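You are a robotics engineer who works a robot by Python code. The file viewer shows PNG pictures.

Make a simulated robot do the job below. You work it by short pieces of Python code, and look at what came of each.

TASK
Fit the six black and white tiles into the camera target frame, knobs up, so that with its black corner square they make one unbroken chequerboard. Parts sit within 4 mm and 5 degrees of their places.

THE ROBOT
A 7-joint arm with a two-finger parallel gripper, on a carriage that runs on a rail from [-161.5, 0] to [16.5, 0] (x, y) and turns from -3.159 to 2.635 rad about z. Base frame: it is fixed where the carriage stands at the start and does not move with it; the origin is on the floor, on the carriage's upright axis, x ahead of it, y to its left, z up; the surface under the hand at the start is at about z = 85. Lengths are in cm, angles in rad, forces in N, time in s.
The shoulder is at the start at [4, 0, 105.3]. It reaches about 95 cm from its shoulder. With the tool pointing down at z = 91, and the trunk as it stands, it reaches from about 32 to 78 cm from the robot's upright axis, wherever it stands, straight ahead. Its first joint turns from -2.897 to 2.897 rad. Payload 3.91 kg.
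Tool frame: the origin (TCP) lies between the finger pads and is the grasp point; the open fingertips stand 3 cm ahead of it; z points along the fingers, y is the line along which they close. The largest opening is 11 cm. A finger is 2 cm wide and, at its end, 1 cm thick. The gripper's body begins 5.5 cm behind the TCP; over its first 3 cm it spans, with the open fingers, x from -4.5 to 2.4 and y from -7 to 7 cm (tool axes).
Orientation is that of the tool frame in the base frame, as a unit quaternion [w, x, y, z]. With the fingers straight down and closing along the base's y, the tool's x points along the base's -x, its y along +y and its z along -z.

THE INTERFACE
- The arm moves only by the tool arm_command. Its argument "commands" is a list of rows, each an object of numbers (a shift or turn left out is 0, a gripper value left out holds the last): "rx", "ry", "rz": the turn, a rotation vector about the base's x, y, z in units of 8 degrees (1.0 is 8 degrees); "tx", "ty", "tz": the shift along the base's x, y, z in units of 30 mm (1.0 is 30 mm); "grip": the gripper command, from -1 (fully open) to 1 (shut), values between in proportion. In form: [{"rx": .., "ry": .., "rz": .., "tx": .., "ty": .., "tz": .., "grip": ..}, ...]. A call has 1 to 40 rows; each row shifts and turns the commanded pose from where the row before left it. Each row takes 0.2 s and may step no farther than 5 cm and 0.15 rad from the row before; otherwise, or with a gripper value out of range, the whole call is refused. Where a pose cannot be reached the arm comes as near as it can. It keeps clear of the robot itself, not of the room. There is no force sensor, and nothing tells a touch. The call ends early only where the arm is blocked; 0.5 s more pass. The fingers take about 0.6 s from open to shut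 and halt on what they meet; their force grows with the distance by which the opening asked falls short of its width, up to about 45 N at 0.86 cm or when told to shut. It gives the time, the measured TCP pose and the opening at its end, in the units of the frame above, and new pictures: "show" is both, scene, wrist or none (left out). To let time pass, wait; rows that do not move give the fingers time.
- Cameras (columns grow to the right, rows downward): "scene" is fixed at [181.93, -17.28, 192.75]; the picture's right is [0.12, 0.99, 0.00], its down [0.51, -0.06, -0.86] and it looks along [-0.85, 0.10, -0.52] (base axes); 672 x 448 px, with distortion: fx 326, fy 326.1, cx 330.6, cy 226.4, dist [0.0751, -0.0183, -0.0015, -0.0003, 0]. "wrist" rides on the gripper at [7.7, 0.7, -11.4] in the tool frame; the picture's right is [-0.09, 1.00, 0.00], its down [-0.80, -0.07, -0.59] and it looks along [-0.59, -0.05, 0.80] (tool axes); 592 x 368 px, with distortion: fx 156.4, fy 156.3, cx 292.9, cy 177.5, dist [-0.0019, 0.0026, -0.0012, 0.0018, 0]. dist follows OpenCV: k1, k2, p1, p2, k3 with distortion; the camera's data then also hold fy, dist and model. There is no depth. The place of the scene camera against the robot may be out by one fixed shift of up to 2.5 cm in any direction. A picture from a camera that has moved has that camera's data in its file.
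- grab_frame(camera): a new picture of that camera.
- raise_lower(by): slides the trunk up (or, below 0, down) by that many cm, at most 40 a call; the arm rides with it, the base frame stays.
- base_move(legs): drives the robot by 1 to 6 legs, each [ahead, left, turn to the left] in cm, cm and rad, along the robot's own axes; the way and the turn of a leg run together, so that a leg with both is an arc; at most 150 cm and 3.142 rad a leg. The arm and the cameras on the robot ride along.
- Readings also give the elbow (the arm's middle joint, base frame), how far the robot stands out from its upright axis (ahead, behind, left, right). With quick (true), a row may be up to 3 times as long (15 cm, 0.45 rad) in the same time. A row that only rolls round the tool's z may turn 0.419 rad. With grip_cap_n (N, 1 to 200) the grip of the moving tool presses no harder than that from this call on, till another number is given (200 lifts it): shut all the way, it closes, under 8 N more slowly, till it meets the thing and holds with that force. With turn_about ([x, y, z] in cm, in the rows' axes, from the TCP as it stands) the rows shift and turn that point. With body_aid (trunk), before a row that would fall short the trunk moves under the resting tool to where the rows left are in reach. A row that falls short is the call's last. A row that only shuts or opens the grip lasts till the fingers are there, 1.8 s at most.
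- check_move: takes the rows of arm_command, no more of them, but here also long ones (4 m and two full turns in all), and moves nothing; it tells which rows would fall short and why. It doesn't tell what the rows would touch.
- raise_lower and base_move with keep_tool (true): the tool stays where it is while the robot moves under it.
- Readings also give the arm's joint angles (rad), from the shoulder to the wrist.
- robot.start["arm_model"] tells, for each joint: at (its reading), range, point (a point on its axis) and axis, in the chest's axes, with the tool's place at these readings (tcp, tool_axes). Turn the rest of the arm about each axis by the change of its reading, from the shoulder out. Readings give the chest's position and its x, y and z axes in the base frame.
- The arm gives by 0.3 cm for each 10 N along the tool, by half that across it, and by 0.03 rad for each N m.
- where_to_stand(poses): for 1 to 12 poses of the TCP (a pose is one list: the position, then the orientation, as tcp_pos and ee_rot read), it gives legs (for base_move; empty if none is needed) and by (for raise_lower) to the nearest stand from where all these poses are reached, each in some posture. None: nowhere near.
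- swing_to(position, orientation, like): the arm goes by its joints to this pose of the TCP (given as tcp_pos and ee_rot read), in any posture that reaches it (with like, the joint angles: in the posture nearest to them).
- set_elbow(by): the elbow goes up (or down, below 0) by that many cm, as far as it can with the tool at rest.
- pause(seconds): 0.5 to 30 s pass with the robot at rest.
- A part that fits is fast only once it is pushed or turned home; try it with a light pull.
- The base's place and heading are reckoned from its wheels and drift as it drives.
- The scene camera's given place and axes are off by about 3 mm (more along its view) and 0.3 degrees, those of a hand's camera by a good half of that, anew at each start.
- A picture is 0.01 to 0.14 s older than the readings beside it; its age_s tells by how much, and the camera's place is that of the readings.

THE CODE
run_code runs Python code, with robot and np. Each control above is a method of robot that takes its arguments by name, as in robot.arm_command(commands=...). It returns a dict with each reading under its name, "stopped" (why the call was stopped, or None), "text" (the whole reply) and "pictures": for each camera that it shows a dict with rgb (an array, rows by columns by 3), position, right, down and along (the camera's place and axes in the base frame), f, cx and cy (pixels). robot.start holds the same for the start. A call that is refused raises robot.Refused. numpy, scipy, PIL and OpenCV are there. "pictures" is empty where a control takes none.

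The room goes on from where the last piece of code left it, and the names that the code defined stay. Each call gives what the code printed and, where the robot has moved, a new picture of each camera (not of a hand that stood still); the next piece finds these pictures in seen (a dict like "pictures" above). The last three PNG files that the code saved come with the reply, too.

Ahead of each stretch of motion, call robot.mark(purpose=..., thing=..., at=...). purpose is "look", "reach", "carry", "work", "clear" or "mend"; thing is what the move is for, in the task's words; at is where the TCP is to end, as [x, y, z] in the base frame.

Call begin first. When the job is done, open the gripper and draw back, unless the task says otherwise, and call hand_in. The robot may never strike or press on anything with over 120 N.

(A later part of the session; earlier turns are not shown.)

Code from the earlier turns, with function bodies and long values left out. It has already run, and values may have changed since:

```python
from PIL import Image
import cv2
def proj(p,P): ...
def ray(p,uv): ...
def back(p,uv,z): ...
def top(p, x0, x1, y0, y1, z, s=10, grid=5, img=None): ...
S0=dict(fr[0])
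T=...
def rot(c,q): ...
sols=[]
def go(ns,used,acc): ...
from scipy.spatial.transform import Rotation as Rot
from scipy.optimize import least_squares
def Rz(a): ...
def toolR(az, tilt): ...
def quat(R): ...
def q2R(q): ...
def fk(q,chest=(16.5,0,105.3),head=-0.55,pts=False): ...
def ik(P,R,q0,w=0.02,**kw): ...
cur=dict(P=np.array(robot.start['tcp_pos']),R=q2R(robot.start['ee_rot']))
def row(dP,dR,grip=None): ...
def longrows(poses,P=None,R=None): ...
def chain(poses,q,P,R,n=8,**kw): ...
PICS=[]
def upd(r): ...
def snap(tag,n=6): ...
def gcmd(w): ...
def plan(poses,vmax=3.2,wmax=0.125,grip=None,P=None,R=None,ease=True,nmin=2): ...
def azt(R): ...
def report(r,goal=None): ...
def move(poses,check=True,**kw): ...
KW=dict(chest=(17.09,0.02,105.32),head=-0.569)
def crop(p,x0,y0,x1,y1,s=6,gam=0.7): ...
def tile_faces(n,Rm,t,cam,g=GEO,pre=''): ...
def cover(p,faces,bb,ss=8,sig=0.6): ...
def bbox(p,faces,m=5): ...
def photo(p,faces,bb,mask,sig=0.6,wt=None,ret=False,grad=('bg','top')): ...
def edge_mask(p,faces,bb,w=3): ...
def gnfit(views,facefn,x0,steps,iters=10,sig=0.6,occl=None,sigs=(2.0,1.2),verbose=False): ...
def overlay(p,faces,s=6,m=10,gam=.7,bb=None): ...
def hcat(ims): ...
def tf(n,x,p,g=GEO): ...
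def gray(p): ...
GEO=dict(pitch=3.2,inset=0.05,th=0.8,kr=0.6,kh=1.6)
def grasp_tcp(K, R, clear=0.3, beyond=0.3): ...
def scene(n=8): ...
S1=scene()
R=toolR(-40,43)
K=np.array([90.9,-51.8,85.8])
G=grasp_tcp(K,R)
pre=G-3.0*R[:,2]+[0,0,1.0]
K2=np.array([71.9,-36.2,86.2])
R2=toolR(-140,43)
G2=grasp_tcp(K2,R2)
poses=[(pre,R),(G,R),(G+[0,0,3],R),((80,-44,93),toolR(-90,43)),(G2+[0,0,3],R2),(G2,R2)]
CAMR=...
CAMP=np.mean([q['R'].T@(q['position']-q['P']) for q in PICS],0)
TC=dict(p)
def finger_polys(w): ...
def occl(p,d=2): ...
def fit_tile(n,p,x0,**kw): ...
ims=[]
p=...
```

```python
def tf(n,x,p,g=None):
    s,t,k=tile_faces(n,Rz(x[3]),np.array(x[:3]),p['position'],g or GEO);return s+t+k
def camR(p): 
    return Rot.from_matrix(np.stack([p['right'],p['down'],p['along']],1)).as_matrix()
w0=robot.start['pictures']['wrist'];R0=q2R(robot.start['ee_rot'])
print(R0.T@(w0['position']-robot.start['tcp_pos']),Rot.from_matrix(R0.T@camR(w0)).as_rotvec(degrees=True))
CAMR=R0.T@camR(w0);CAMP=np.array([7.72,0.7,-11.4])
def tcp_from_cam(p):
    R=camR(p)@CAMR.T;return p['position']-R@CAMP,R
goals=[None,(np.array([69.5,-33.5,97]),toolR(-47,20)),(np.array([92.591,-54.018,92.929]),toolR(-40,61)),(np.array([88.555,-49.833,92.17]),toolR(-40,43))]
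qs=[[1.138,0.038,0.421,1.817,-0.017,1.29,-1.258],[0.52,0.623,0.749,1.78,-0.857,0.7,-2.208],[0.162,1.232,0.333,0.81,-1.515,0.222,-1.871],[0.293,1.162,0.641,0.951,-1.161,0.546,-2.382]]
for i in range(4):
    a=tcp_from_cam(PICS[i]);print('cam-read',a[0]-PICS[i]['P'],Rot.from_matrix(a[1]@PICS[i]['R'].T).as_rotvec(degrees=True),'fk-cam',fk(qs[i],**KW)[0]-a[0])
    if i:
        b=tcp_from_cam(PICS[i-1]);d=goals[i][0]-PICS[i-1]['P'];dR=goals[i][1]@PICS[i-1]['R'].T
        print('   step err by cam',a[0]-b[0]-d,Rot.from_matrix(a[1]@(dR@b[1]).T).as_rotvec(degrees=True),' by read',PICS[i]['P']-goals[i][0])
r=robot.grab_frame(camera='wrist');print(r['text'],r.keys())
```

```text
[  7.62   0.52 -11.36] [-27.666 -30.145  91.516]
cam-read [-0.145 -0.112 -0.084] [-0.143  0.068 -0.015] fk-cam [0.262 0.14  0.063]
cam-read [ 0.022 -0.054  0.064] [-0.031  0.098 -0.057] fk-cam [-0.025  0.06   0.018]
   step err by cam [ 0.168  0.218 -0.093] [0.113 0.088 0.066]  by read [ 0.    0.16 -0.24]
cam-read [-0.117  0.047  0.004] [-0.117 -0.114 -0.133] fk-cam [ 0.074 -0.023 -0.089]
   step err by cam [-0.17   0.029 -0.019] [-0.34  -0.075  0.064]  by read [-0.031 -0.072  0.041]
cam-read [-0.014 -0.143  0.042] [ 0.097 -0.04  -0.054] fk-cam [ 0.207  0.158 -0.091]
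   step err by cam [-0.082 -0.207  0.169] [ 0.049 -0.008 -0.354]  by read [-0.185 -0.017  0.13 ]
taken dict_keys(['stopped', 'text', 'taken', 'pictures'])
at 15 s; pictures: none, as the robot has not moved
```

```python
CAMR=Rot.from_matrix(np.array([q['R'].T@camR(q) for q in PICS]+[R0.T@camR(w0)])).mean().as_matrix()
CAMP=np.array([7.73,0.68,-11.4])
FOFF=np.array([0.2,0.13,-0.03])   # where the fingers appear, in the camera-derived tool frame
TC.update(position=CAMP-FOFF,right=CAMR[:,0],down=CAMR[:,1],along=CAMR[:,2])
def snap(tag,n=6):
    rs=[robot.grab_frame(camera='wrist') for i in range(n)]
    p=dict(rs[-1]['pictures']['wrist']);p['rgb']=np.mean([r['pictures']['wrist']['rgb'].astype(np.float32) for r in rs],0)
    p['tag']=tag;p['P']=np.array(cur['r']['tcp_pos']);p['R']=q2R(cur['r']['ee_rot']);p['w']=cur['r']['grip_width']
    Rc=camR(p);p['right'],p['down'],p['along']=Rc.T
    PICS.append(p);cur['P'],cur['R']=tcp_from_cam(p);return p
def grip(w,**kw):
    r=robot.arm_command(commands=[dict(grip=gcmd(w))],**kw);upd(r);report(r);return r
cur['P'],cur['R']=tcp_from_cam(PICS[-1])
KE=np.array([90.338,-51.141,85.79]);R=cur['R']
R=toolR(azt(R),43)
G=grasp_tcp(KE,R,clear=0.25,beyond=0.1)-R@FOFF;print(G,cur['P'])
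robot.mark(purpose='reach',thing='V-shaped tile',at=list(G))
r=move([(G,R)],vmax=1.2)
p=snap('Eat');x,e=fit_tile('E',p,[*KE,9.66]);print(x,e)
print('knob base in finger frame',cur['R'].T@(x[:3]-cur['P'])-FOFF,'wanted',R.T@(KE-G)-FOFF)
Image.fromarray(overlay(p,tf('E',x,p),8)).save('a.png')
```

```text
[ 91.274 -52.109  88.758] [ 88.33  -50.001  92.334]
NOT MOVED: would fall short: row 4, 5, 6, 7, 8, 9, 10, 11, 12, 13, 14, 15, 16, 17, 18, 19, 20, 21, 22, 23, 24, 25, 26 (row 4: joint 7 at its end (1 is at the shoulder); short by 0.1 cm and 0.052 rad; no clear posture reaches the last pose from here; with body_aid the robot looks for a place from which the rows are in reach)
[ 90.361 -51.145  85.746   9.587] 3.8002031049710423
knob base in finger frame [-3.031 -0.581  6.404] wanted [-1.244 -0.     3.115]
at 15 s; pictures: scene, wrist, a.png
```

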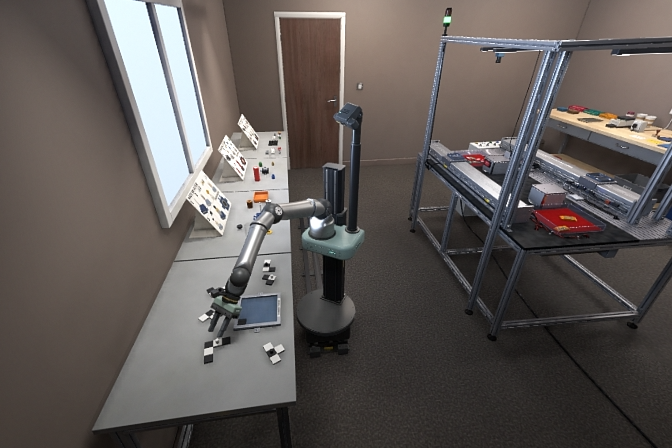

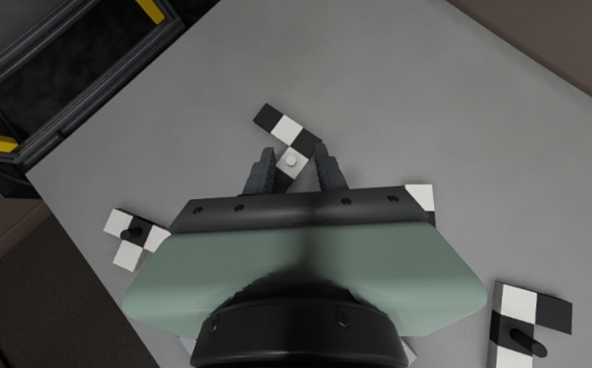

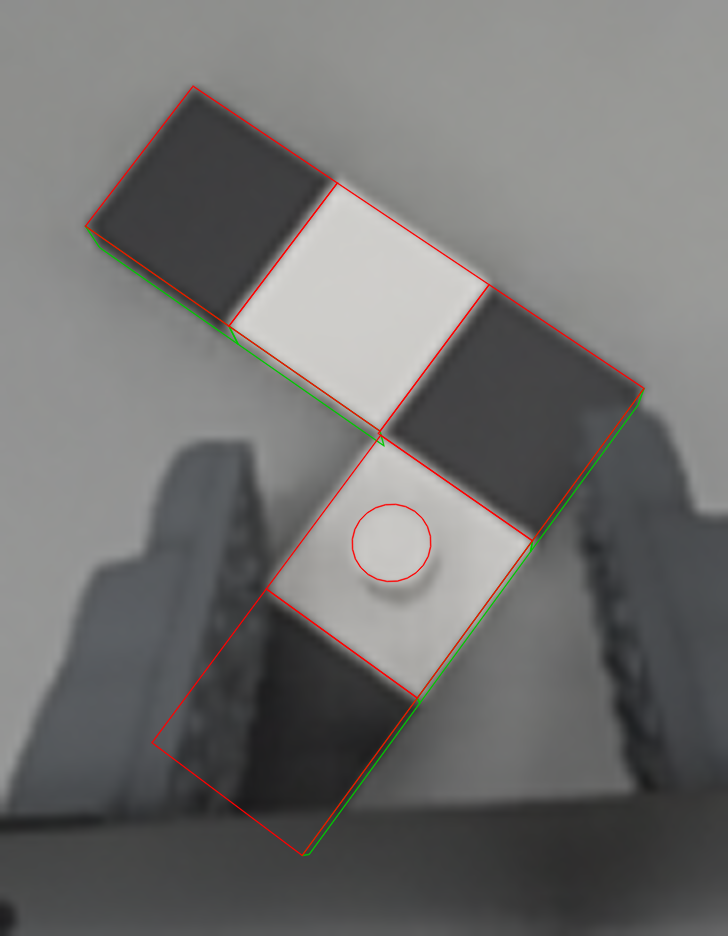

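```python
def azt(R): return np.degrees(np.arctan2(R[0,1],-R[1,1]))
print(azt(cur['R']))
KE=np.array([90.345,-51.143,85.78])
R=toolR(azt(cur['R']),43)
G=grasp_tcp(KE,R,clear=0.25,beyond=0.1)-R@FOFF;print(G,cur['P'])
assert abs(azt(R)+40)<2
robot.mark(purpose='reach',thing='V-shaped tile',at=list(G))
r=move([(G,R)],vmax=1.2)
p=snap('Eat');x,e=fit_tile('E',p,[*KE,9.66]);print(x,e)
print('knob base in finger frame',cur['R'].T@(x[:3]-cur['P'])-FOFF,'wanted',R.T@(KE-G)-FOFF, cur['P'])
Image.fromarray(overlay(p,tf('E',x,p),8)).save('a.png')
```

```text
-40.44021799166437
[ 89.409 -50.175  88.748] [ 88.33  -50.001  92.334]
t 16.4 P [89.61, -50.24, 88.66] grip 4.0 q [0.258, 1.246, 0.621, 0.866, -1.168, 0.525, -2.391] chest z 105.34 stopped None
 err [ 0.201 -0.065 -0.088] [-0.197 -0.054  0.018]
[ 90.505 -51.041  85.787   9.556] 3.9370149692063534
knob base in finger frame [-1.314 -0.03   3.055] wanted [-1.244 -0.     3.115] [ 89.613 -50.152  88.756]
at 16 s; pictures: scene, wrist, a.png
```

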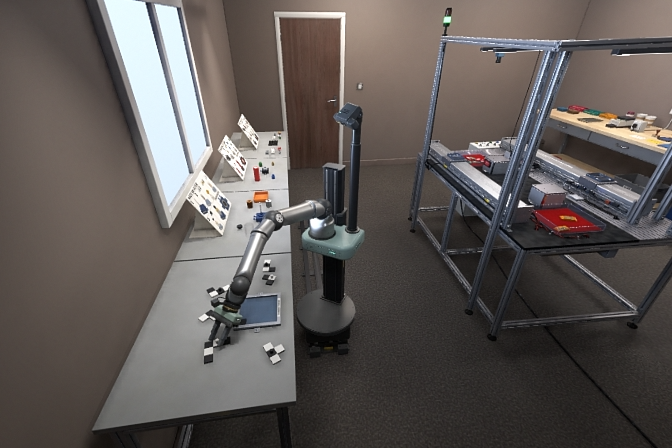

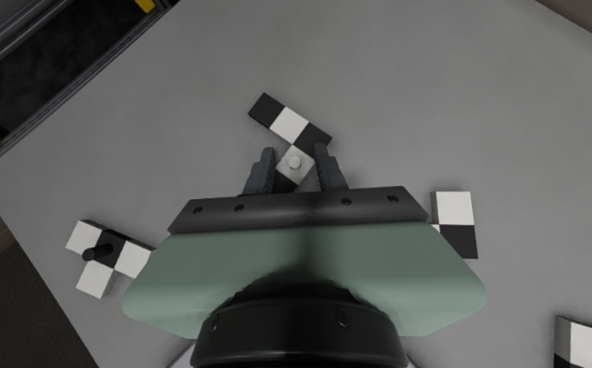

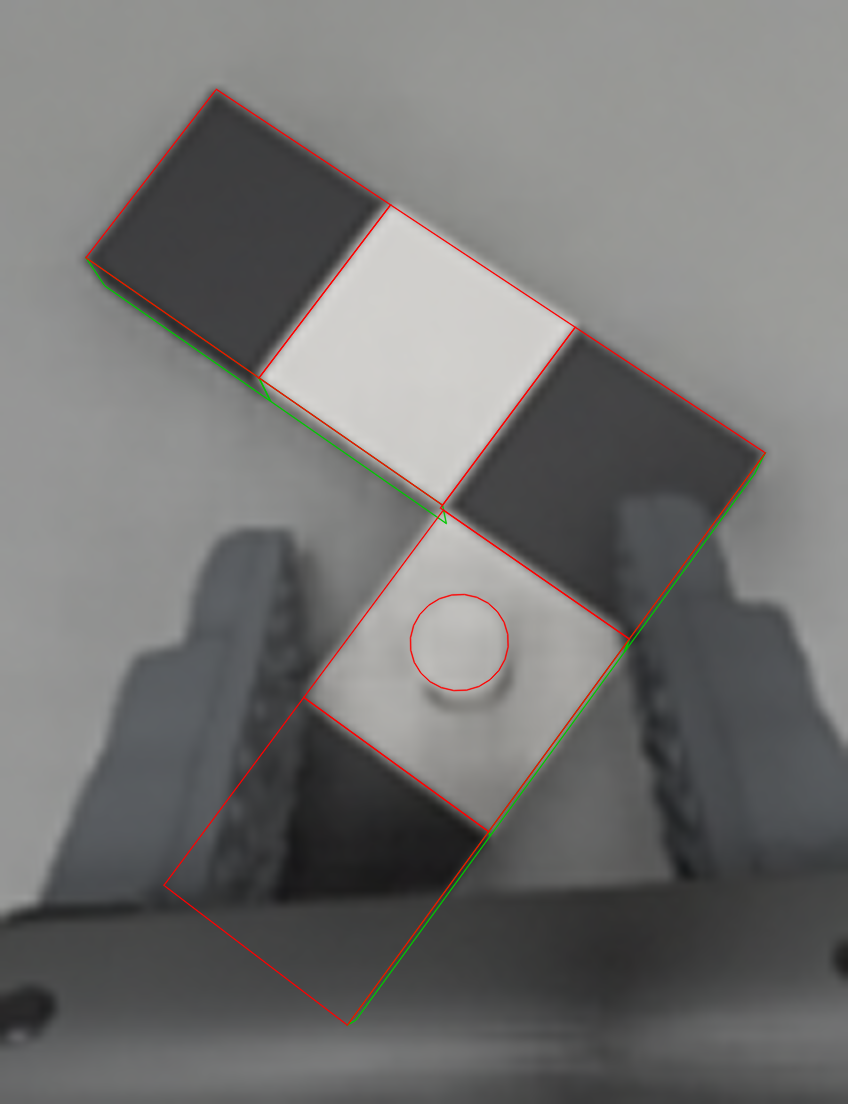

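```python
r=grip(0)
p=snap('Egrip');x,e=fit_tile('E',p,[90.5,-51.05,85.79,9.56]);print(x,e)
print('knob base in finger frame',cur['R'].T@(x[:3]-cur['P'])-FOFF, cur['P'],azt(cur['R']))
Image.fromarray(overlay(p,tf('E',x,p),8)).save('a.png')
# frame model
FG=dict(a=8.05,w=1.5,depth=0.8,cs=0.0,cin=0.05)
def frame_faces(x,cam,g=None):
    g=g or FG;Rm=Rz(x[3]);t=np.array(x[:3]);W=lambda P:np.array(P,float)@Rm.T+t
    a=g['a'];b=a+g['w'];d=g['depth'];H=g.get('H',1.2)
    low=[('floor',W([(-a,-a,-d),(a,-a,-d),(a,a,-d),(-a,a,-d)]))];mid=[];tops=[]
    for k in range(4):
        Q=Rz(90*k);n=Rm@Q@[1,0,0]
        F=lambda P:W(np.array(P,float)@Q.T)
        f=F([(a,-a,0),(a,a,0),(a,a,-d),(a,-a,-d)])
        if (cam-f[0])@n<0: low.append(('in%d'%k,f))
        f=F([(b,-b,0),(b,b,0),(b,b,-H),(b,-b,-H)])
        if (cam-f[0])@n>0: low.append(('out%d'%k,f))
        tops.append(('ftop%d'%k,F([(a,-a,0),(a,a,0),(b,b,0),(b,-b,0)])))
    c=4.8+g['cin'];z=g['cs']
    f=W([(c,-a,z),(c,-c,z),(c,-c,-d),(c,-a,-d)])
    if (cam-f[0])@(Rm@[-1,0,0])>0: mid.append(('cs0',f))
    f=W([(a,-c,z),(c,-c,z),(c,-c,-d),(a,-c,-d)])
    if (cam-f[0])@(Rm@[0,1,0])>0: mid.append(('cs1',f))
    tops.append(('ctop',W([(c,-a,z),(c,-c,z),(a,-c,z),(a,-a,z)])))
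    return low,mid,tops
def ff(x,p,g=None):
    a,b,c=frame_faces(x,p['position'],g);return a+b+c
def polymask(p,Qs,d=2):
    m=np.zeros((368,592),np.uint8)
    for Q in Qs: cv2.fillConvexPoly(m,cv2.convexHull(np.round(proj(p,Q)).astype(np.int32)),1)
    return cv2.dilate(m,np.ones((2*d+1,2*d+1),np.uint8))>0
def box(x0,x1,y0,y1,z0,z1): return np.array([[x,y,z] for x in(x0,x1) for y in(y0,y1) for z in(z0,z1)],float)
def occl_f(p):
    return occl(p)|polymask(p,[box(63.3,65.7,-37.6,-35,85,85.6),box(84.7,86.7,-37.6,-35,85,85.6),box(69.3,81,-28,-26.4,86.2,86.2)],1)
p=PICS[1]
fn=lambda x,p:ff([x[0],x[1],86.2,x[2]],p,dict(a=x[3],w=x[4],depth=x[5],cs=0,cin=x[6]))
x,e=gnfit([p],fn,[75.1,-36.3,0,8.05,1.5,.8,.05],[.04,.04,.2,.03,.04,.15,.04],occl=occl_f,iters=8)
print(x,e);Image.fromarray(overlay(p,fn(x,p),6)).save('b.png')
```

```text
t 16.9 P [89.62, -50.22, 88.67] grip 1.09 q [0.258, 1.246, 0.62, 0.867, -1.168, 0.524, -2.389] chest z 105.34 stopped None
[ 90.511 -51.049  85.789   9.631] 3.5973795140086438
knob base in finger frame [-1.306 -0.001  3.064] [ 89.626 -50.129  88.758] -40.39943840323063
[ 75.102 -36.269   0.066   8.094   1.41    1.421   0.093] 4.522449834862045
at 17 s; pictures: scene, wrist, a.png, b.png
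```

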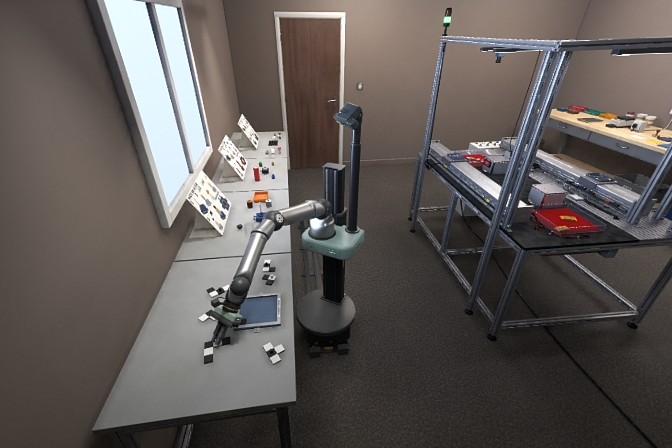

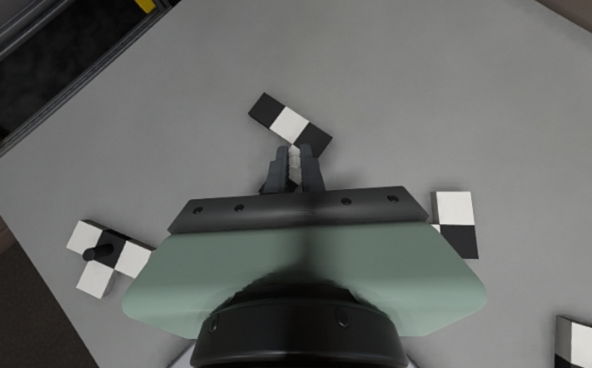

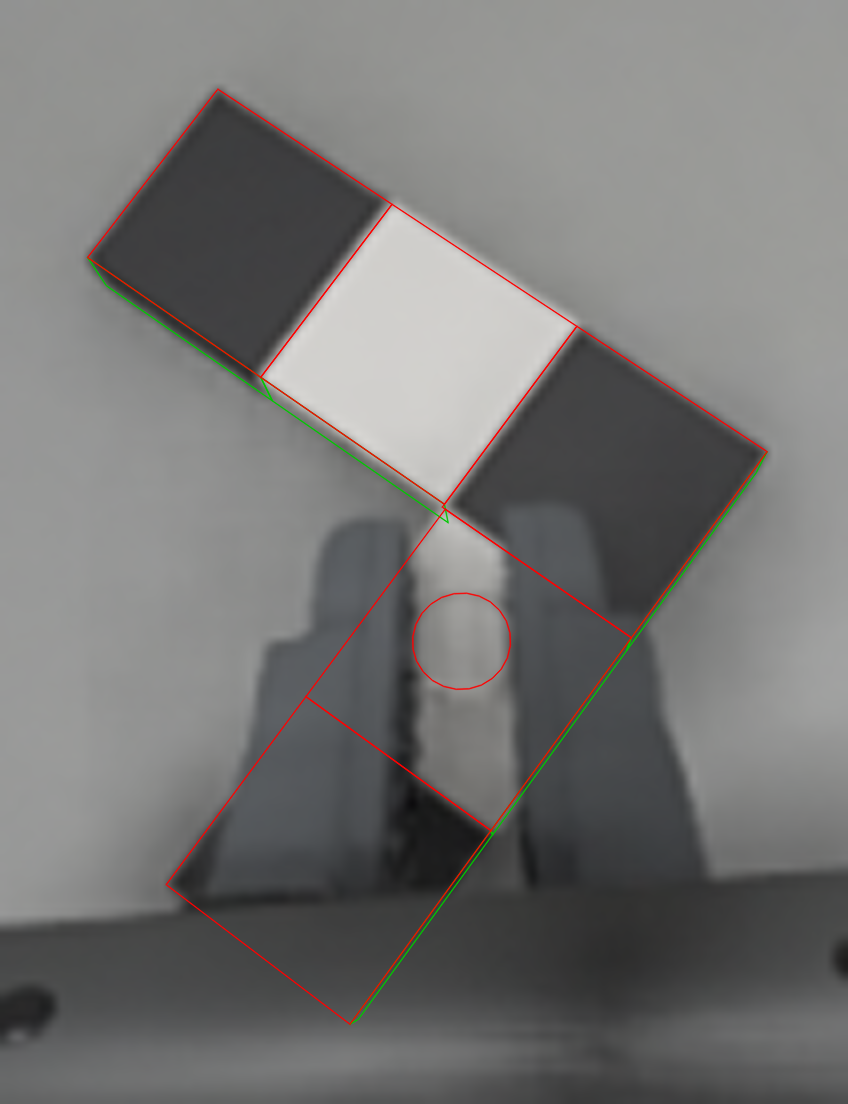

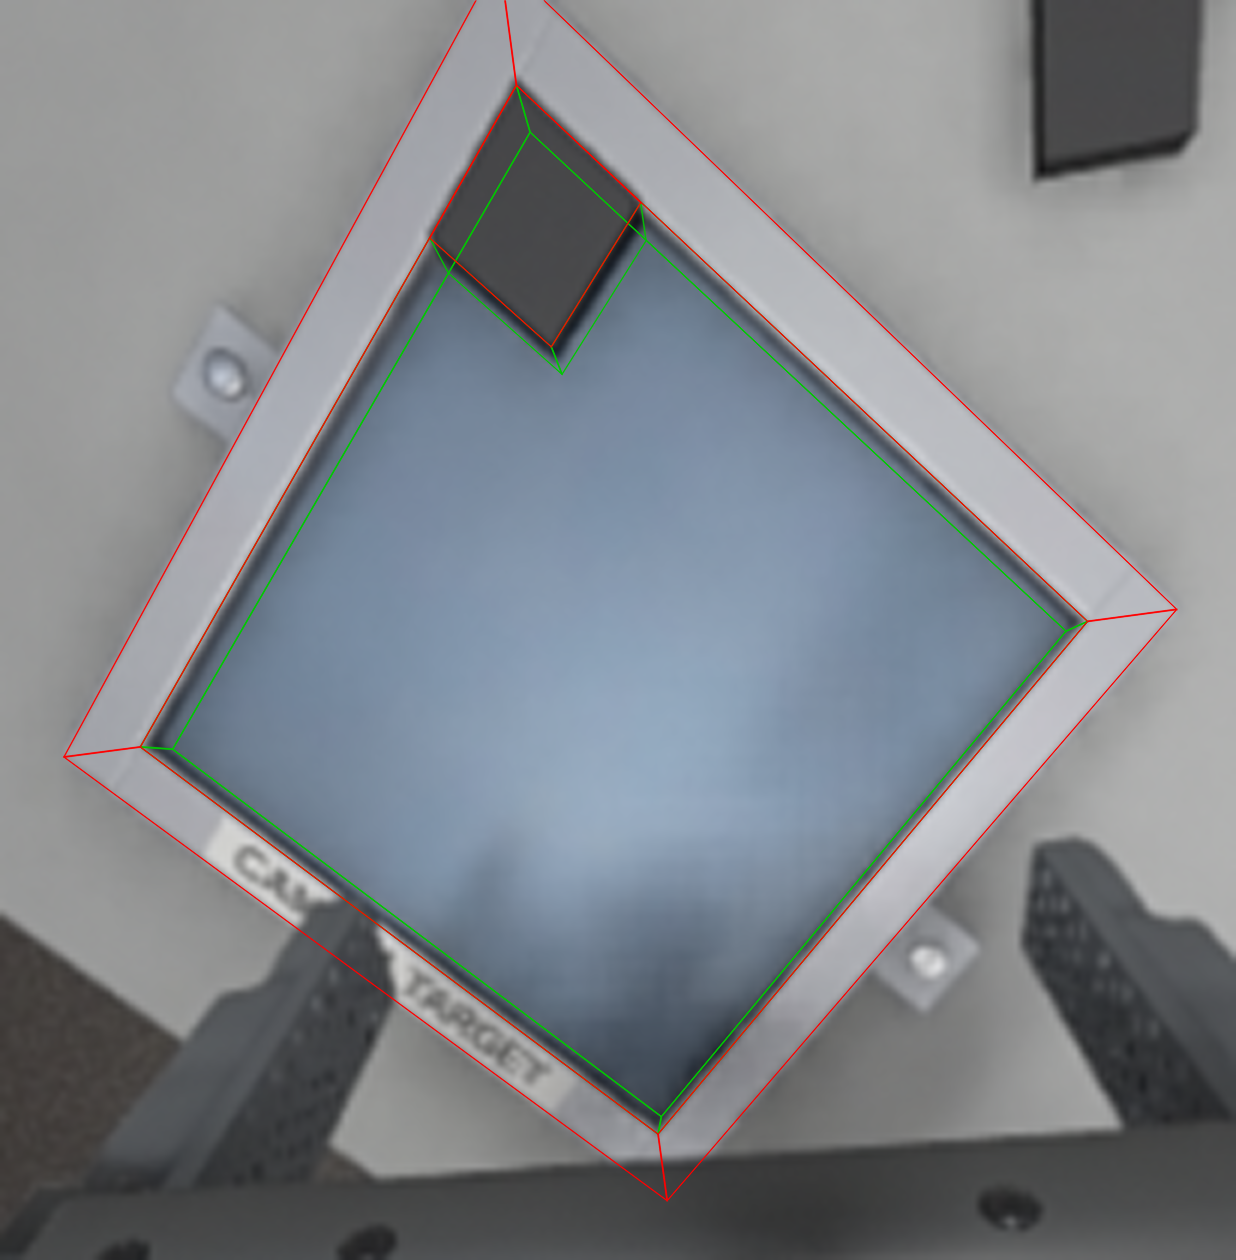

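```python
FR=np.array([75.10,-36.27,86.2,0.05])
SOL={n:p[:3] for n,p in sols[0].items()}
def target(n,fr=None):
    fr=FR if fr is None else fr;q,i,j=SOL[n]
    return np.array(fr[:3])+Rz(fr[3])@[(i-2)*3.2,(j-2)*3.2,0],Rz(fr[3]+90*q)
def inhand(x): return cur['R'].T@Rz(x[3]),cur['R'].T@(np.array(x[:3])-cur['P'])
def hand_for(H,K,Rt):
    R=Rt@H[0].T;return K-R@H[1],R
H=inhand([90.511,-51.049,85.789,9.61])
K,Rt=target('E');Gh=hand_for(H,K+[0,0,2.0],Rt);print(Gh[0],azt(Gh[1]))
P0,R0_=cur['P'],cur['R']
poses=[(P0+[-0.5,0.4,3.0],R0_),((P0+Gh[0])/2+[0,0,3.2],Rz(-50)@R0_),(Gh[0]+[0.5,-0.4,1.0],Rz(3)@Gh[1]),Gh]
robot.mark(purpose='carry',thing='V-shaped tile',at=list(Gh[0]-[0,0,2]))
r=move(poses,vmax=2.5,wmax=0.12)
p=snap('Ehover');print(cur['P']-Gh[0])
Image.fromarray(crop(p,170,50,420,215,6)).save('a.png')
```

```text
[ 72.954 -35.553  91.169] -139.95943840323062
t 20.8 P [72.84, -35.41, 91.04] grip 1.15 q [-0.087, 1.058, 0.236, 1.058, -0.822, 1.55, -0.778] chest z 105.55 stopped None
 err [-0.114  0.143 -0.129] [ 0.239 -0.344  0.209]
[0.001 0.062 0.04 ]
at 21 s; pictures: scene, wrist, a.png
```

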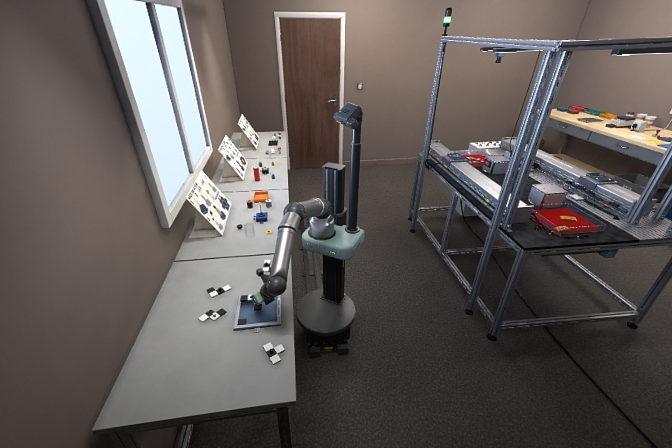

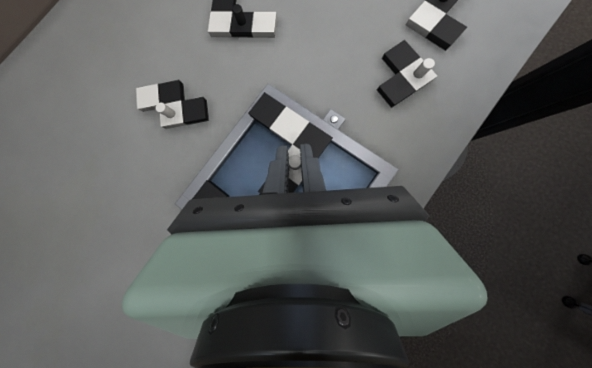

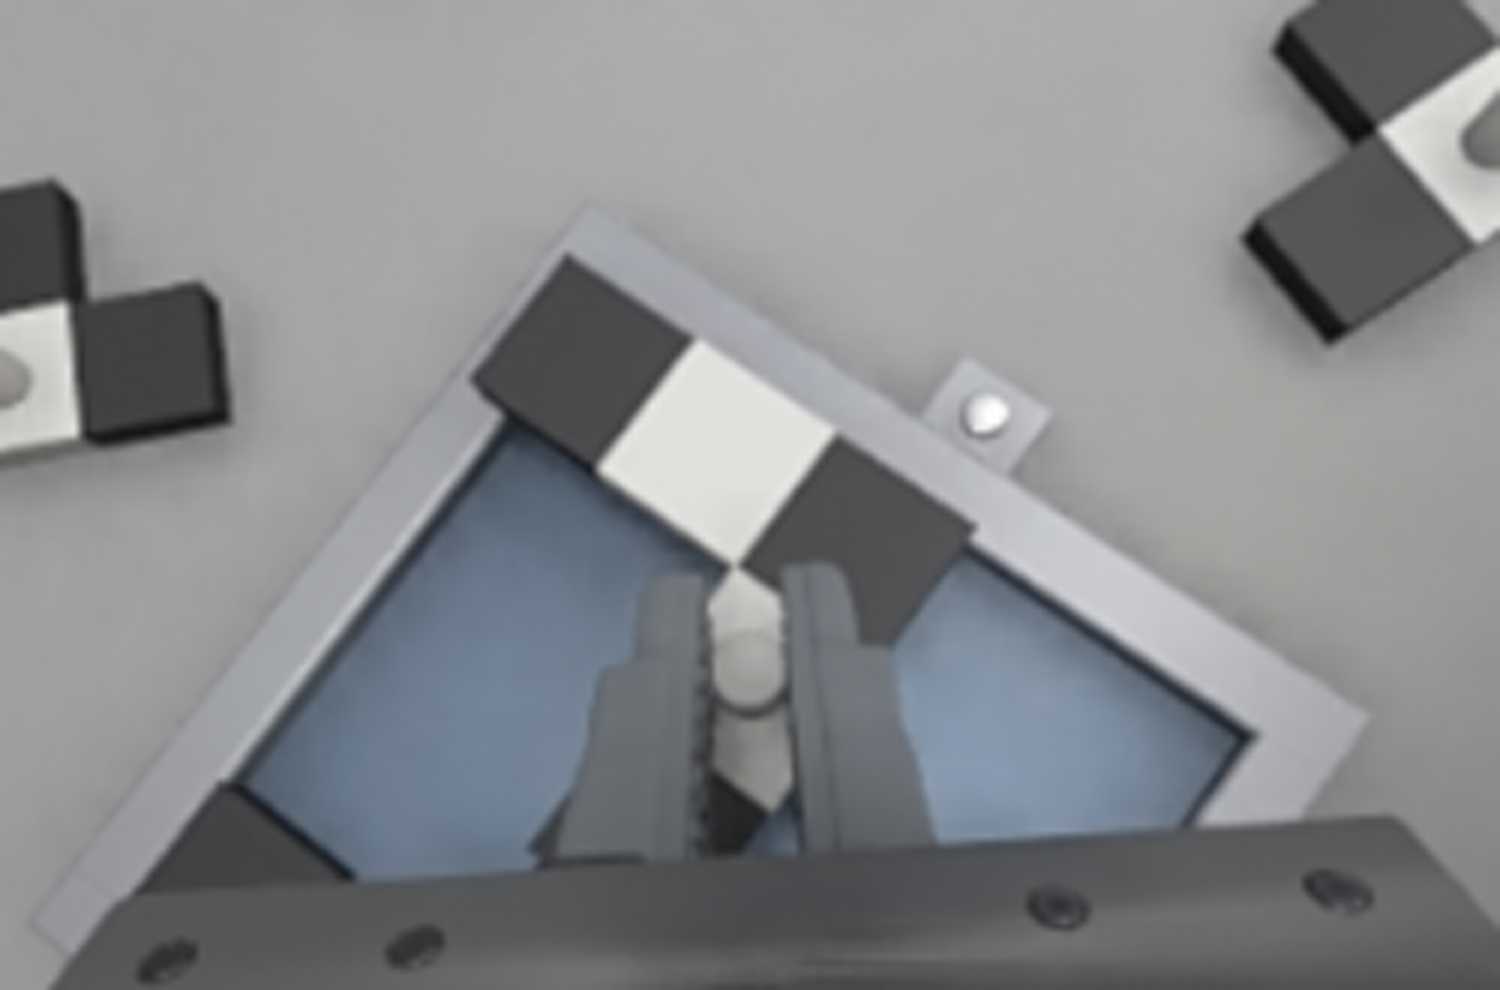

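```python
p=PICS[-1];ph=p
TP={}
for n,x0 in [('A',[42.8,-33.9,85.8,-3]),('B',[53.3,-31,85.8,-16]),('C',[60.06,-54.9,85.8,-58.2]),('D',[76.1,-54.7,85.8,-45])]:
    x,e=fit_tile(n,p,x0);TP[n]=x;print(n,x,e)
x,e=fit_tile('C',PICS[1],TP['C']);print(x)
TP['F']=np.array([98.0,-30.05,85.8,26.3])
def adj(p,d):
    q=dict(p);Rr=Rot.from_rotvec(d[3:6],degrees=True).as_matrix()
    q['position']=p['position']+d[:3]
    for k in('right','down','along'): q[k]=Rr@p[k]
    return q
# scene: fit tiles, then solve the camera shift
noocc=lambda p:np.zeros(p['rgb'].shape[:2],bool)
Pw=[];UV=[]
for n in 'ABCDF':
    x,e=gnfit([S0],lambda x,p:tf(n,[x[0],x[1],85.8,x[2]],p),[T[n]['p'][0]-.2,T[n]['p'][1],TP[n][3]],[.08,.06,1],sigs=(1.0,))
    print(n,x,e,TP[n][:2]-x[:2]);Pw.append([*TP[n][:2],85.8]);UV.append(proj(S0,[x[0],x[1],85.8]))
s=least_squares(lambda d:np.r_[(proj(adj(S0,d),np.array(Pw))-np.array(UV)).ravel()/.2,d[:3]/2.5,d[3:]/.3],np.zeros(6));print(s.x,s.fun[:10]*.2)
S0a=adj(S0,s.x);SD=s.x
```

```text
A [ 42.547 -34.051  85.598  -5.368] 3.882018579351965
B [ 53.561 -30.938  85.964 -19.732] 4.079687962848784
C [ 59.837 -54.599  86.027 -57.942] 3.5046262087985225
D [ 75.905 -54.427  85.822 -44.173] 3.919221726398503
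[ 60.073 -54.903  85.833 -58.099]
A [ 40.853 -34.294  -3.707] 5.21789178451708 [1.694 0.243]
B [ 51.359 -31.099 -19.603] 5.166026217878656 [2.202 0.161]
C [ 57.746 -55.107 -57.284] 4.766877892470665 [2.091 0.508]
D [ 74.128 -54.652 -43.486] 4.777010584365871 [1.778 0.226]
F [ 96.069 -29.685  26.361] 4.713012134244677 [ 1.931 -0.365]
[ 1.64  -1.678 -1.938  0.168  0.397 -0.612] [-0.063 -0.433  0.008  0.147  0.244  0.244  0.016 -0.102 -0.177  0.099]
at 21 s; pictures: none, as the robot has not moved
```

```python
def frame_faces(x,cam,g=None):
    # origin: frame centre at the rim's top
    g=g or FG;Rm=Rz(x[3]);t=np.array(x[:3]);W=lambda P:np.array(P,float)@Rm.T+t
    a=g['a'];b=g['b'];d=g['depth'];H=g['H'];a2=a+g['ch'];cd=g['cd']
    low=[('floor',W([(-a,-a,-d),(a,-a,-d),(a,a,-d),(-a,a,-d)]))];mid=[];tops=[];cham=[]
    for k in range(4):
        Q=Rz(90*k);n=Rm@Q@[1,0,0]
        F=lambda P:W(np.array(P,float)@Q.T)
        f=F([(a,-a,-cd),(a,a,-cd),(a,a,-d),(a,-a,-d)])
        if (cam-f[0])@n<0: low.append(('in%d'%k,f))
        f=F([(b,-b,0),(b,b,0),(b,b,-H),(b,-b,-H)])
        if (cam-f[0])@n>0: low.append(('out%d'%k,f))
        cham.append(('cham%d'%k,F([(a,-a,-cd),(a,a,-cd),(a2,a2,0),(a2,-a2,0)])))
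        tops.append(('ftop%d'%k,F([(a2,-a2,0),(a2,a2,0),(b,b,0),(b,-b,0)])))
    c=4.8+g['cin'];z=g['cs'];e=g['ce']
    f=W([(c,-e,z),(c,-c,z),(c,-c,-d),(c,-a,-d),(c,-a,min(z,-cd))])
    if (cam-f[0])@(Rm@[-1,0,0])>0: mid.append(('cs0',f))
    f=W([(e,-c,z),(c,-c,z),(c,-c,-d),(a,-c,-d),(a,-c,min(z,-cd))])
    if (cam-f[0])@(Rm@[0,1,0])>0: mid.append(('cs1',f))
    mid.append(('ctop',W([(c,-e,z),(c,-c,z),(e,-c,z),(e,-e,z)])))
    return low+cham,mid,tops
ph['held']=('E',H)
def held_pose(p):
    n,Hh=p['held'];P,R=tcp_from_cam(p);return n,R@Hh[0],P+R@Hh[1]
def held_mask(p,d=2):
    if not p.get('held'): return np.zeros((368,592),bool)
    n,Rm,t=held_pose(p);s,tp,k=tile_faces(n,Rm,t,p['position'],GEO)
    return polymask(p,[f[1] for f in s+tp],d)
def occl_f(p):
    if p['rgb'].shape[0]!=368:
        m=np.zeros(p['rgb'].shape[:2],np.uint8)
        for Q in [box(63.3,65.7,-37.6,-35,85,85.6),box(84.7,86.7,-37.6,-35,85,85.6),box(69.3,81,-28,-26.4,86.3,86.3)]:
            cv2.fillConvexPoly(m,cv2.convexHull(np.round(proj(p,Q)).astype(np.int32)),1)
        return m>0
    return occl(p)|held_mask(p)|polymask(p,[box(63.3,65.5,-37.6,-35,85,85.6),box(84.8,86.7,-37.6,-35,85,85.6),box(69.3,81,-27.8,-26.4,86.3,86.3)],1)
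keys=['a','b','depth','ch','cd','cin','ce','H']
def fn(x,p):
    o=x[12:15] if p.get('tag')=='Ehover' else np.zeros(3)
    return ff([x[0]+o[0],x[1]+o[1],x[2]+o[2],x[3]],p,dict(zip(keys,x[4:12]),cs=0))
x,e=gnfit([PICS[1],ph,S0a],fn,[75.1,-36.27,86.3,0,8.03,9.45,.9,.25,.25,.07,8.1,1.3,0,0,0],[.04,.04,.06,.2,.03,.04,.12,.05,.1,.04,.04,.1,.04,.04,.06],occl=occl_f,iters=7,sigs=(0.8,))
print(x,e)
Image.fromarray(overlay(ph,fn(x,ph),7,bb=(170,75,410,215))).save('a.png')
Image.fromarray(overlay(S0a,fn(x,S0a),16)).save('b.png')
```

```text
[ 75.083 -36.282  86.393   0.056   7.989   9.425   0.872   0.138  -0.125   0.007   8.124   1.365  -0.306   0.175   0.049] 4.161730638619026
at 21 s; pictures: a.png, b.png
```

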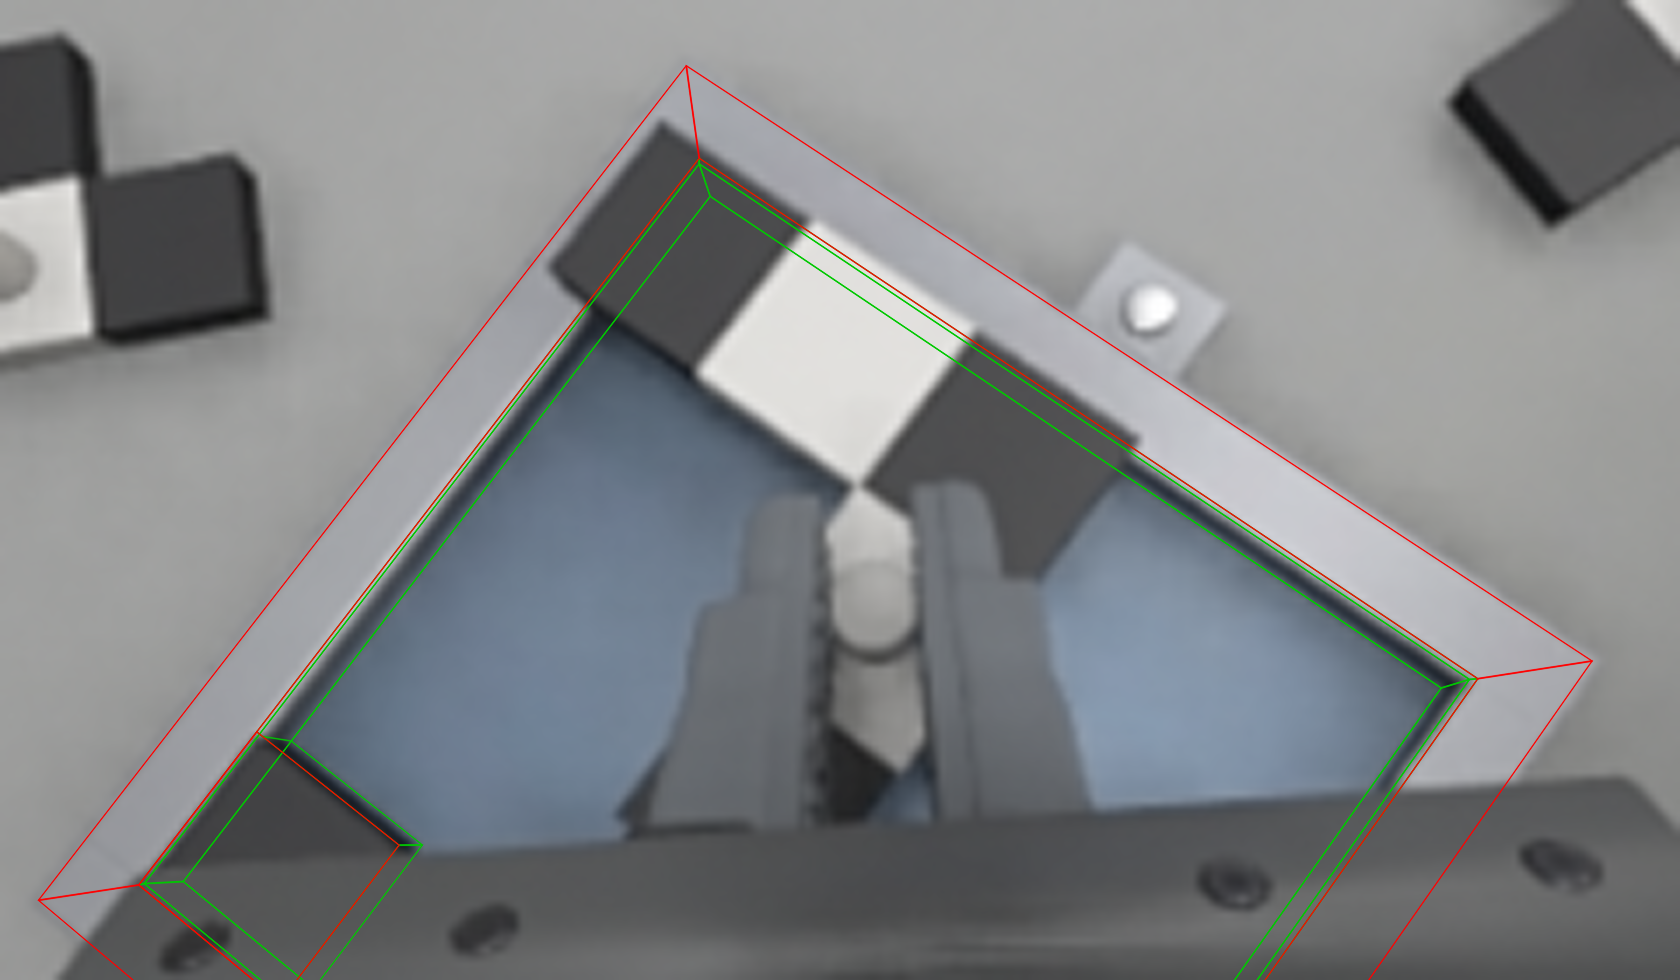

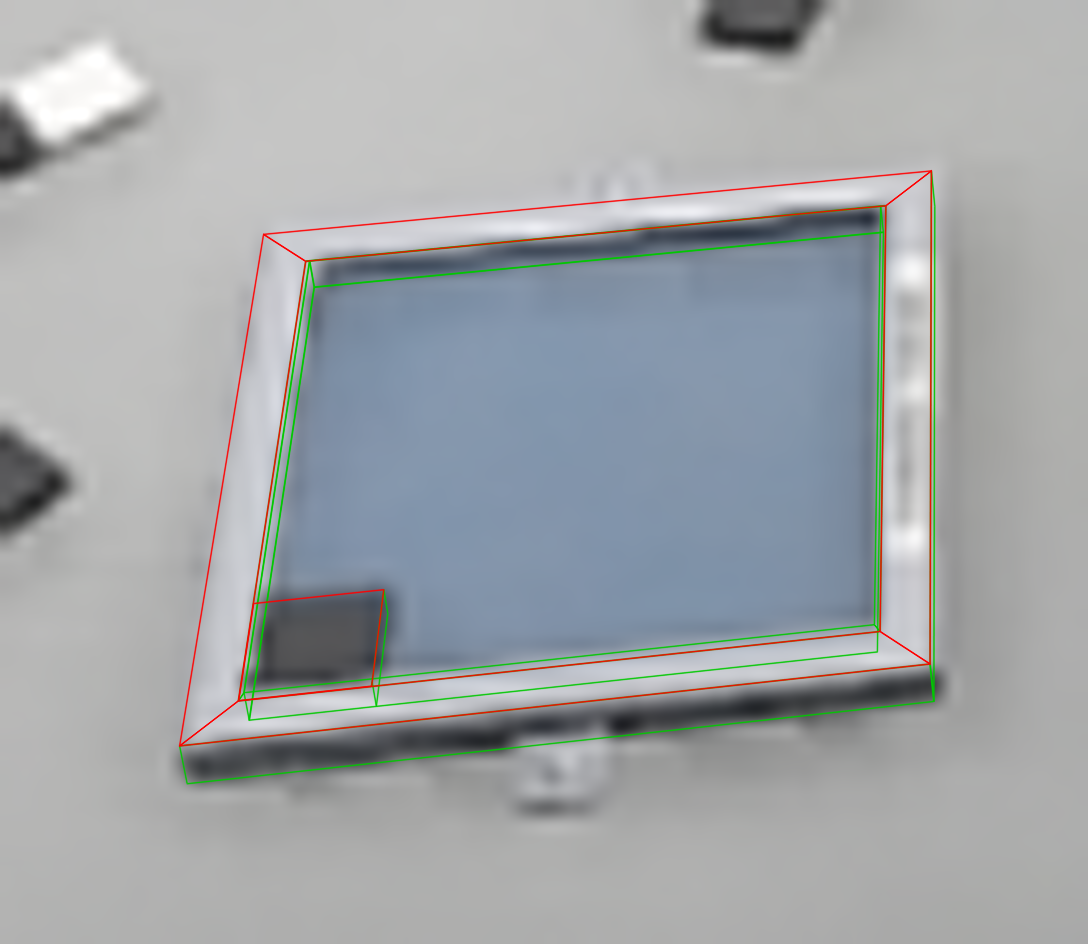

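```python
def fixcam(p):
    if p.get('fixed'): return p
    R=camR(p)@CAMR.T;p['position']=p['position']-R@FOFF;p['fixed']=True;return p
for q in PICS: fixcam(q)
CAMP=CAMP-FOFF
H=(H[0],H[1]-FOFF);ph['held']=('E',H)
FOFF_=FOFF.copy()
def snap(tag,n=6):
    rs=[robot.grab_frame(camera='wrist') for i in range(n)]
    p=dict(rs[-1]['pictures']['wrist']);p['rgb']=np.mean([r['pictures']['wrist']['rgb'].astype(np.float32) for r in rs],0)
    p['tag']=tag;p['P']=np.array(cur['r']['tcp_pos']);p['R']=q2R(cur['r']['ee_rot']);p['w']=cur['r']['grip_width']
    p['right'],p['down'],p['along']=camR(p).T;fixcam(p)
    PICS.append(p);cur['P'],cur['R']=tcp_from_cam(p);return p
def profile(p,fr,k,t0,t1,s):
    Q=Rz(fr[3]+90*k);ts=np.linspace(t0,t1,60)
    P=np.array([[[a,t,0] for a in s] for t in ts])@Q.T+np.array(fr[:3]);uv=proj(p,P).astype(np.float32)
    return cv2.remap(p['rgb'].mean(2),uv[...,0],uv[...,1],cv2.INTER_CUBIC).mean(0)
def plot(curves,s,title,W=700,Hh=260):
    o=np.full((Hh,W,3),255,np.uint8)
    for a in np.arange(np.ceil(s[0]*5)/5,s[-1],.2):
        u=int((a-s[0])/(s[-1]-s[0])*W);cv2.line(o,(u,0),(u,Hh),(215,215,215),1);cv2.putText(o,'%.1f'%a,(u-10,Hh-4),0,.35,(0,0,0),1)
    for c,col in zip(curves,[(255,0,0),(0,0,255),(0,160,0)]):
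        cv2.polylines(o,[np.stack([(s-s[0])/(s[-1]-s[0])*W,Hh-c*1.2],1).astype(np.int32)],False,col,1,cv2.LINE_AA)
    cv2.putText(o,title,(5,15),0,.5,(0,0,0),1);return o
fr=[75.06,-36.06,86.15,0.05];s=np.linspace(7.2,10,200);p1=PICS[1]
print(p1['position']-fr[:3],ph['position']-fr[:3])
L=[plot([profile(p1,fr,0,2,7,s),profile(p1,fr,0,-7.4,-5.4,s)],s,'f1 +x (blue: square)'),plot([profile(p1,fr,3,-7,4,s),profile(p1,fr,3,5.4,7.4,s)],s,'f1 -y'),plot([profile(p1,fr,2,2,7,s)],s,'f1 -x'),plot([profile(p1,fr,1,-7.7,-6,s)],s,'f1 +y')]
Rr=[plot([profile(ph,fr,3,-3.5,4,s),profile(ph,fr,3,5.2,6.5,s)],s,'hover -y'),plot([profile(ph,fr,2,-7,-3,s)],s,'hover -x'),plot([profile(ph,fr,1,6,7.5,s)],s,'hover +y')]
s2=np.linspace(3.6,6.4,200)
Rr.append(plot([profile(p1,fr,0,-7.4,-5.4,s2),profile(p1,fr,3,5.4,7.4,s2),profile(ph,fr,0,-7.5,-6,s2)],s2,'square: f1 x, f1 y, hover x'))
Image.fromarray(np.hstack([np.vstack(L),np.vstack(Rr)])).save('a.png')
```

```text
[-3.797 -0.081 23.924] [-0.77   2.442 18.512]
at 21 s; pictures: a.png
```

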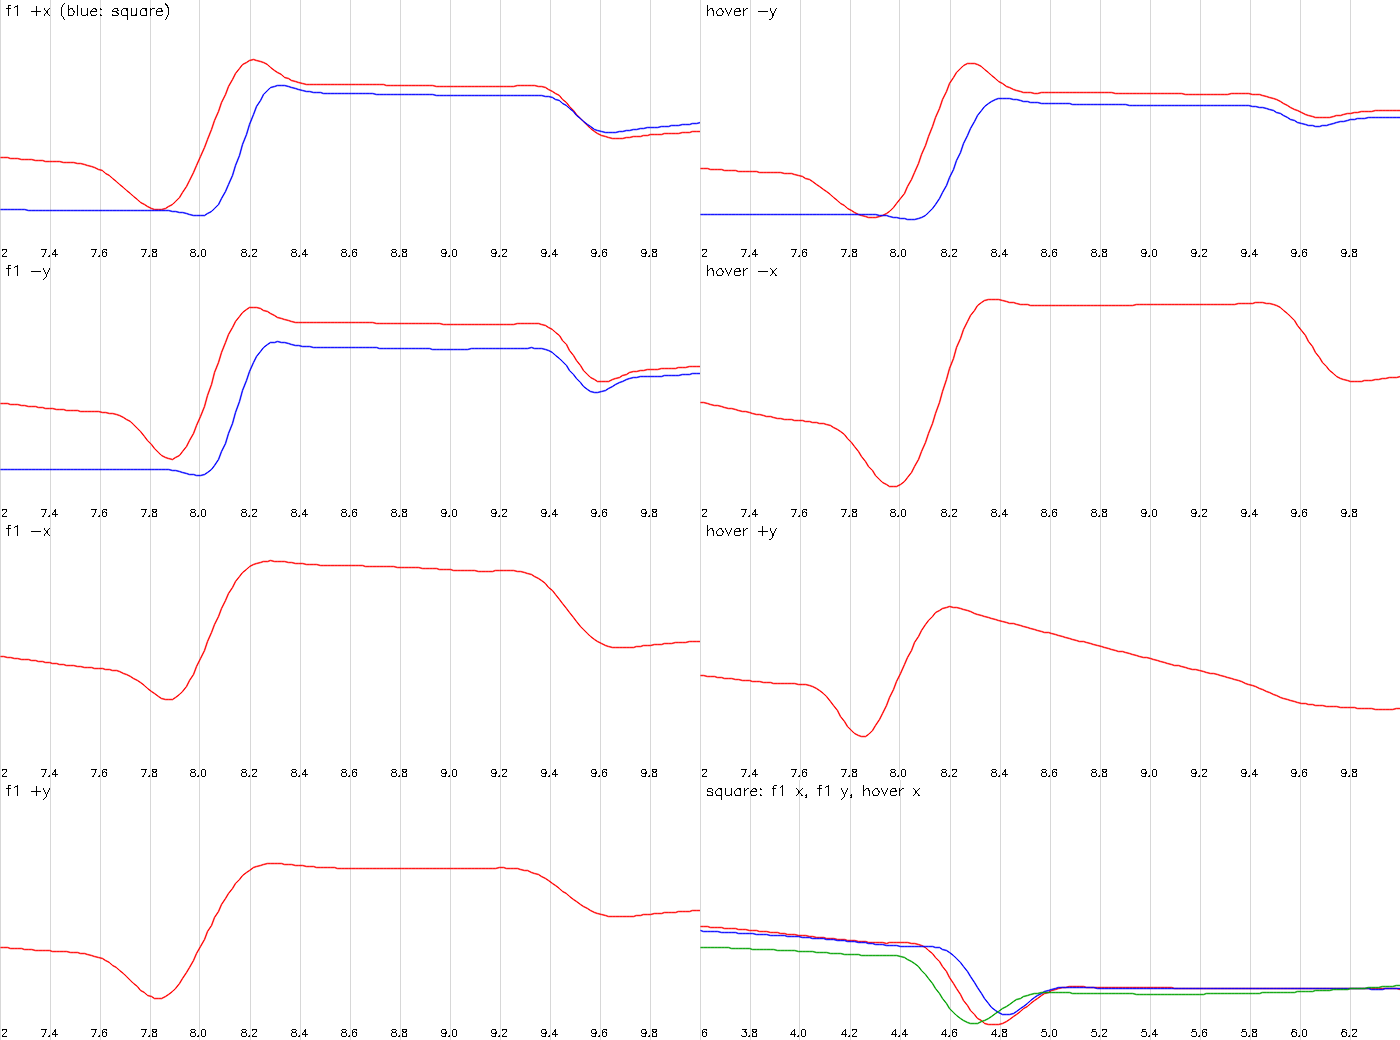

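```python
FOFF=FOFF_.copy()
FG=dict(a=8.13,b=9.48,depth=.85,ch=.2,cd=.25,cin=.07,ce=8.16,H=1.2,cs=0)
def fn(x,p): return ff([x[0],x[1],86.2,x[2]],p,{**FG,**dict(zip(['a','b','cin','ce'],x[3:]))})
x,e=gnfit([p1],fn,[75.06,-36.06,0.05,8.13,9.48,.07,8.16],[.04,.04,.2,.03,.04,.04,.04],occl=occl_f,iters=5,sigs=())
print(x,e);FG.update(dict(zip(['a','b','cin','ce'],x[3:])));FR=np.array([x[0],x[1],86.2,x[2]])
def fit_frame(p,x0=None,**kw):
    return gnfit([p],lambda x,p:ff(x,p,FG),FR if x0 is None else x0,[.03,.03,.06,.2],occl=occl_f,**kw)
xf,e=fit_frame(ph,sigs=(1.0,));print('frame in hover',xf,e)
def fit_held(p,n,Hh,bg=None,six=False,**kw):
    P,R=tcp_from_cam(p);Rm=R@Hh[0];t=P+R@Hh[1]
    def pose(x): return Rot.from_rotvec(np.r_[x[4:6] if six else [0,0],x[3]],degrees=True).as_matrix()@Rm,t+x[:3]
    def fn(x,p):
        s,tp,k=tile_faces(n,*pose(x),p['position'],GEO,'h');return (bg or [])+s+tp+k
    s,tp,k=tile_faces(n,Rm,t,p['position'],GEO);near=polymask(p,[f[1] for f in s+tp],4)
    x,e=gnfit([p],fn,np.zeros(6 if six else 4),[.03,.03,.06,.3,1,1][:6 if six else 4],occl=lambda p:occl(p)|~near,**kw)
    Rm2,t2=pose(x);return (R.T@Rm2,R.T@(t2-P)),x,e,fn(x,p)
for six in (False,True):
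    H2,x,e,F=fit_held(ph,'E',H,bg=ff(xf,ph),six=six,sigs=(),iters=6);print('in-hand change',x,e)
Image.fromarray(overlay(ph,F,7,bb=(170,75,410,215))).save('a.png')
cur['P'],cur['R']=tcp_from_cam(ph)
n,Rm,t=held_pose(ph);K,Rt=target('E',xf);print('tile - target',t-K,Rot.from_matrix(Rm@Rt.T).as_rotvec(degrees=True))
```

```text
[ 75.096 -36.069   0.014   8.108   9.446   0.023   8.169] 4.330838054133846
frame in hover [ 74.951 -36.102  86.335   0.139] 3.92302660393701
in-hand change [ 0.025  0.025  0.047 -0.097] 4.226596168973073
in-hand change [ 0.038  0.007  0.05  -0.284  0.467  0.336] 4.235890739056636
tile - target [ 0.345 -0.116  1.741] [ 0.147 -0.222  0.146]
at 21 s; pictures: a.png
```

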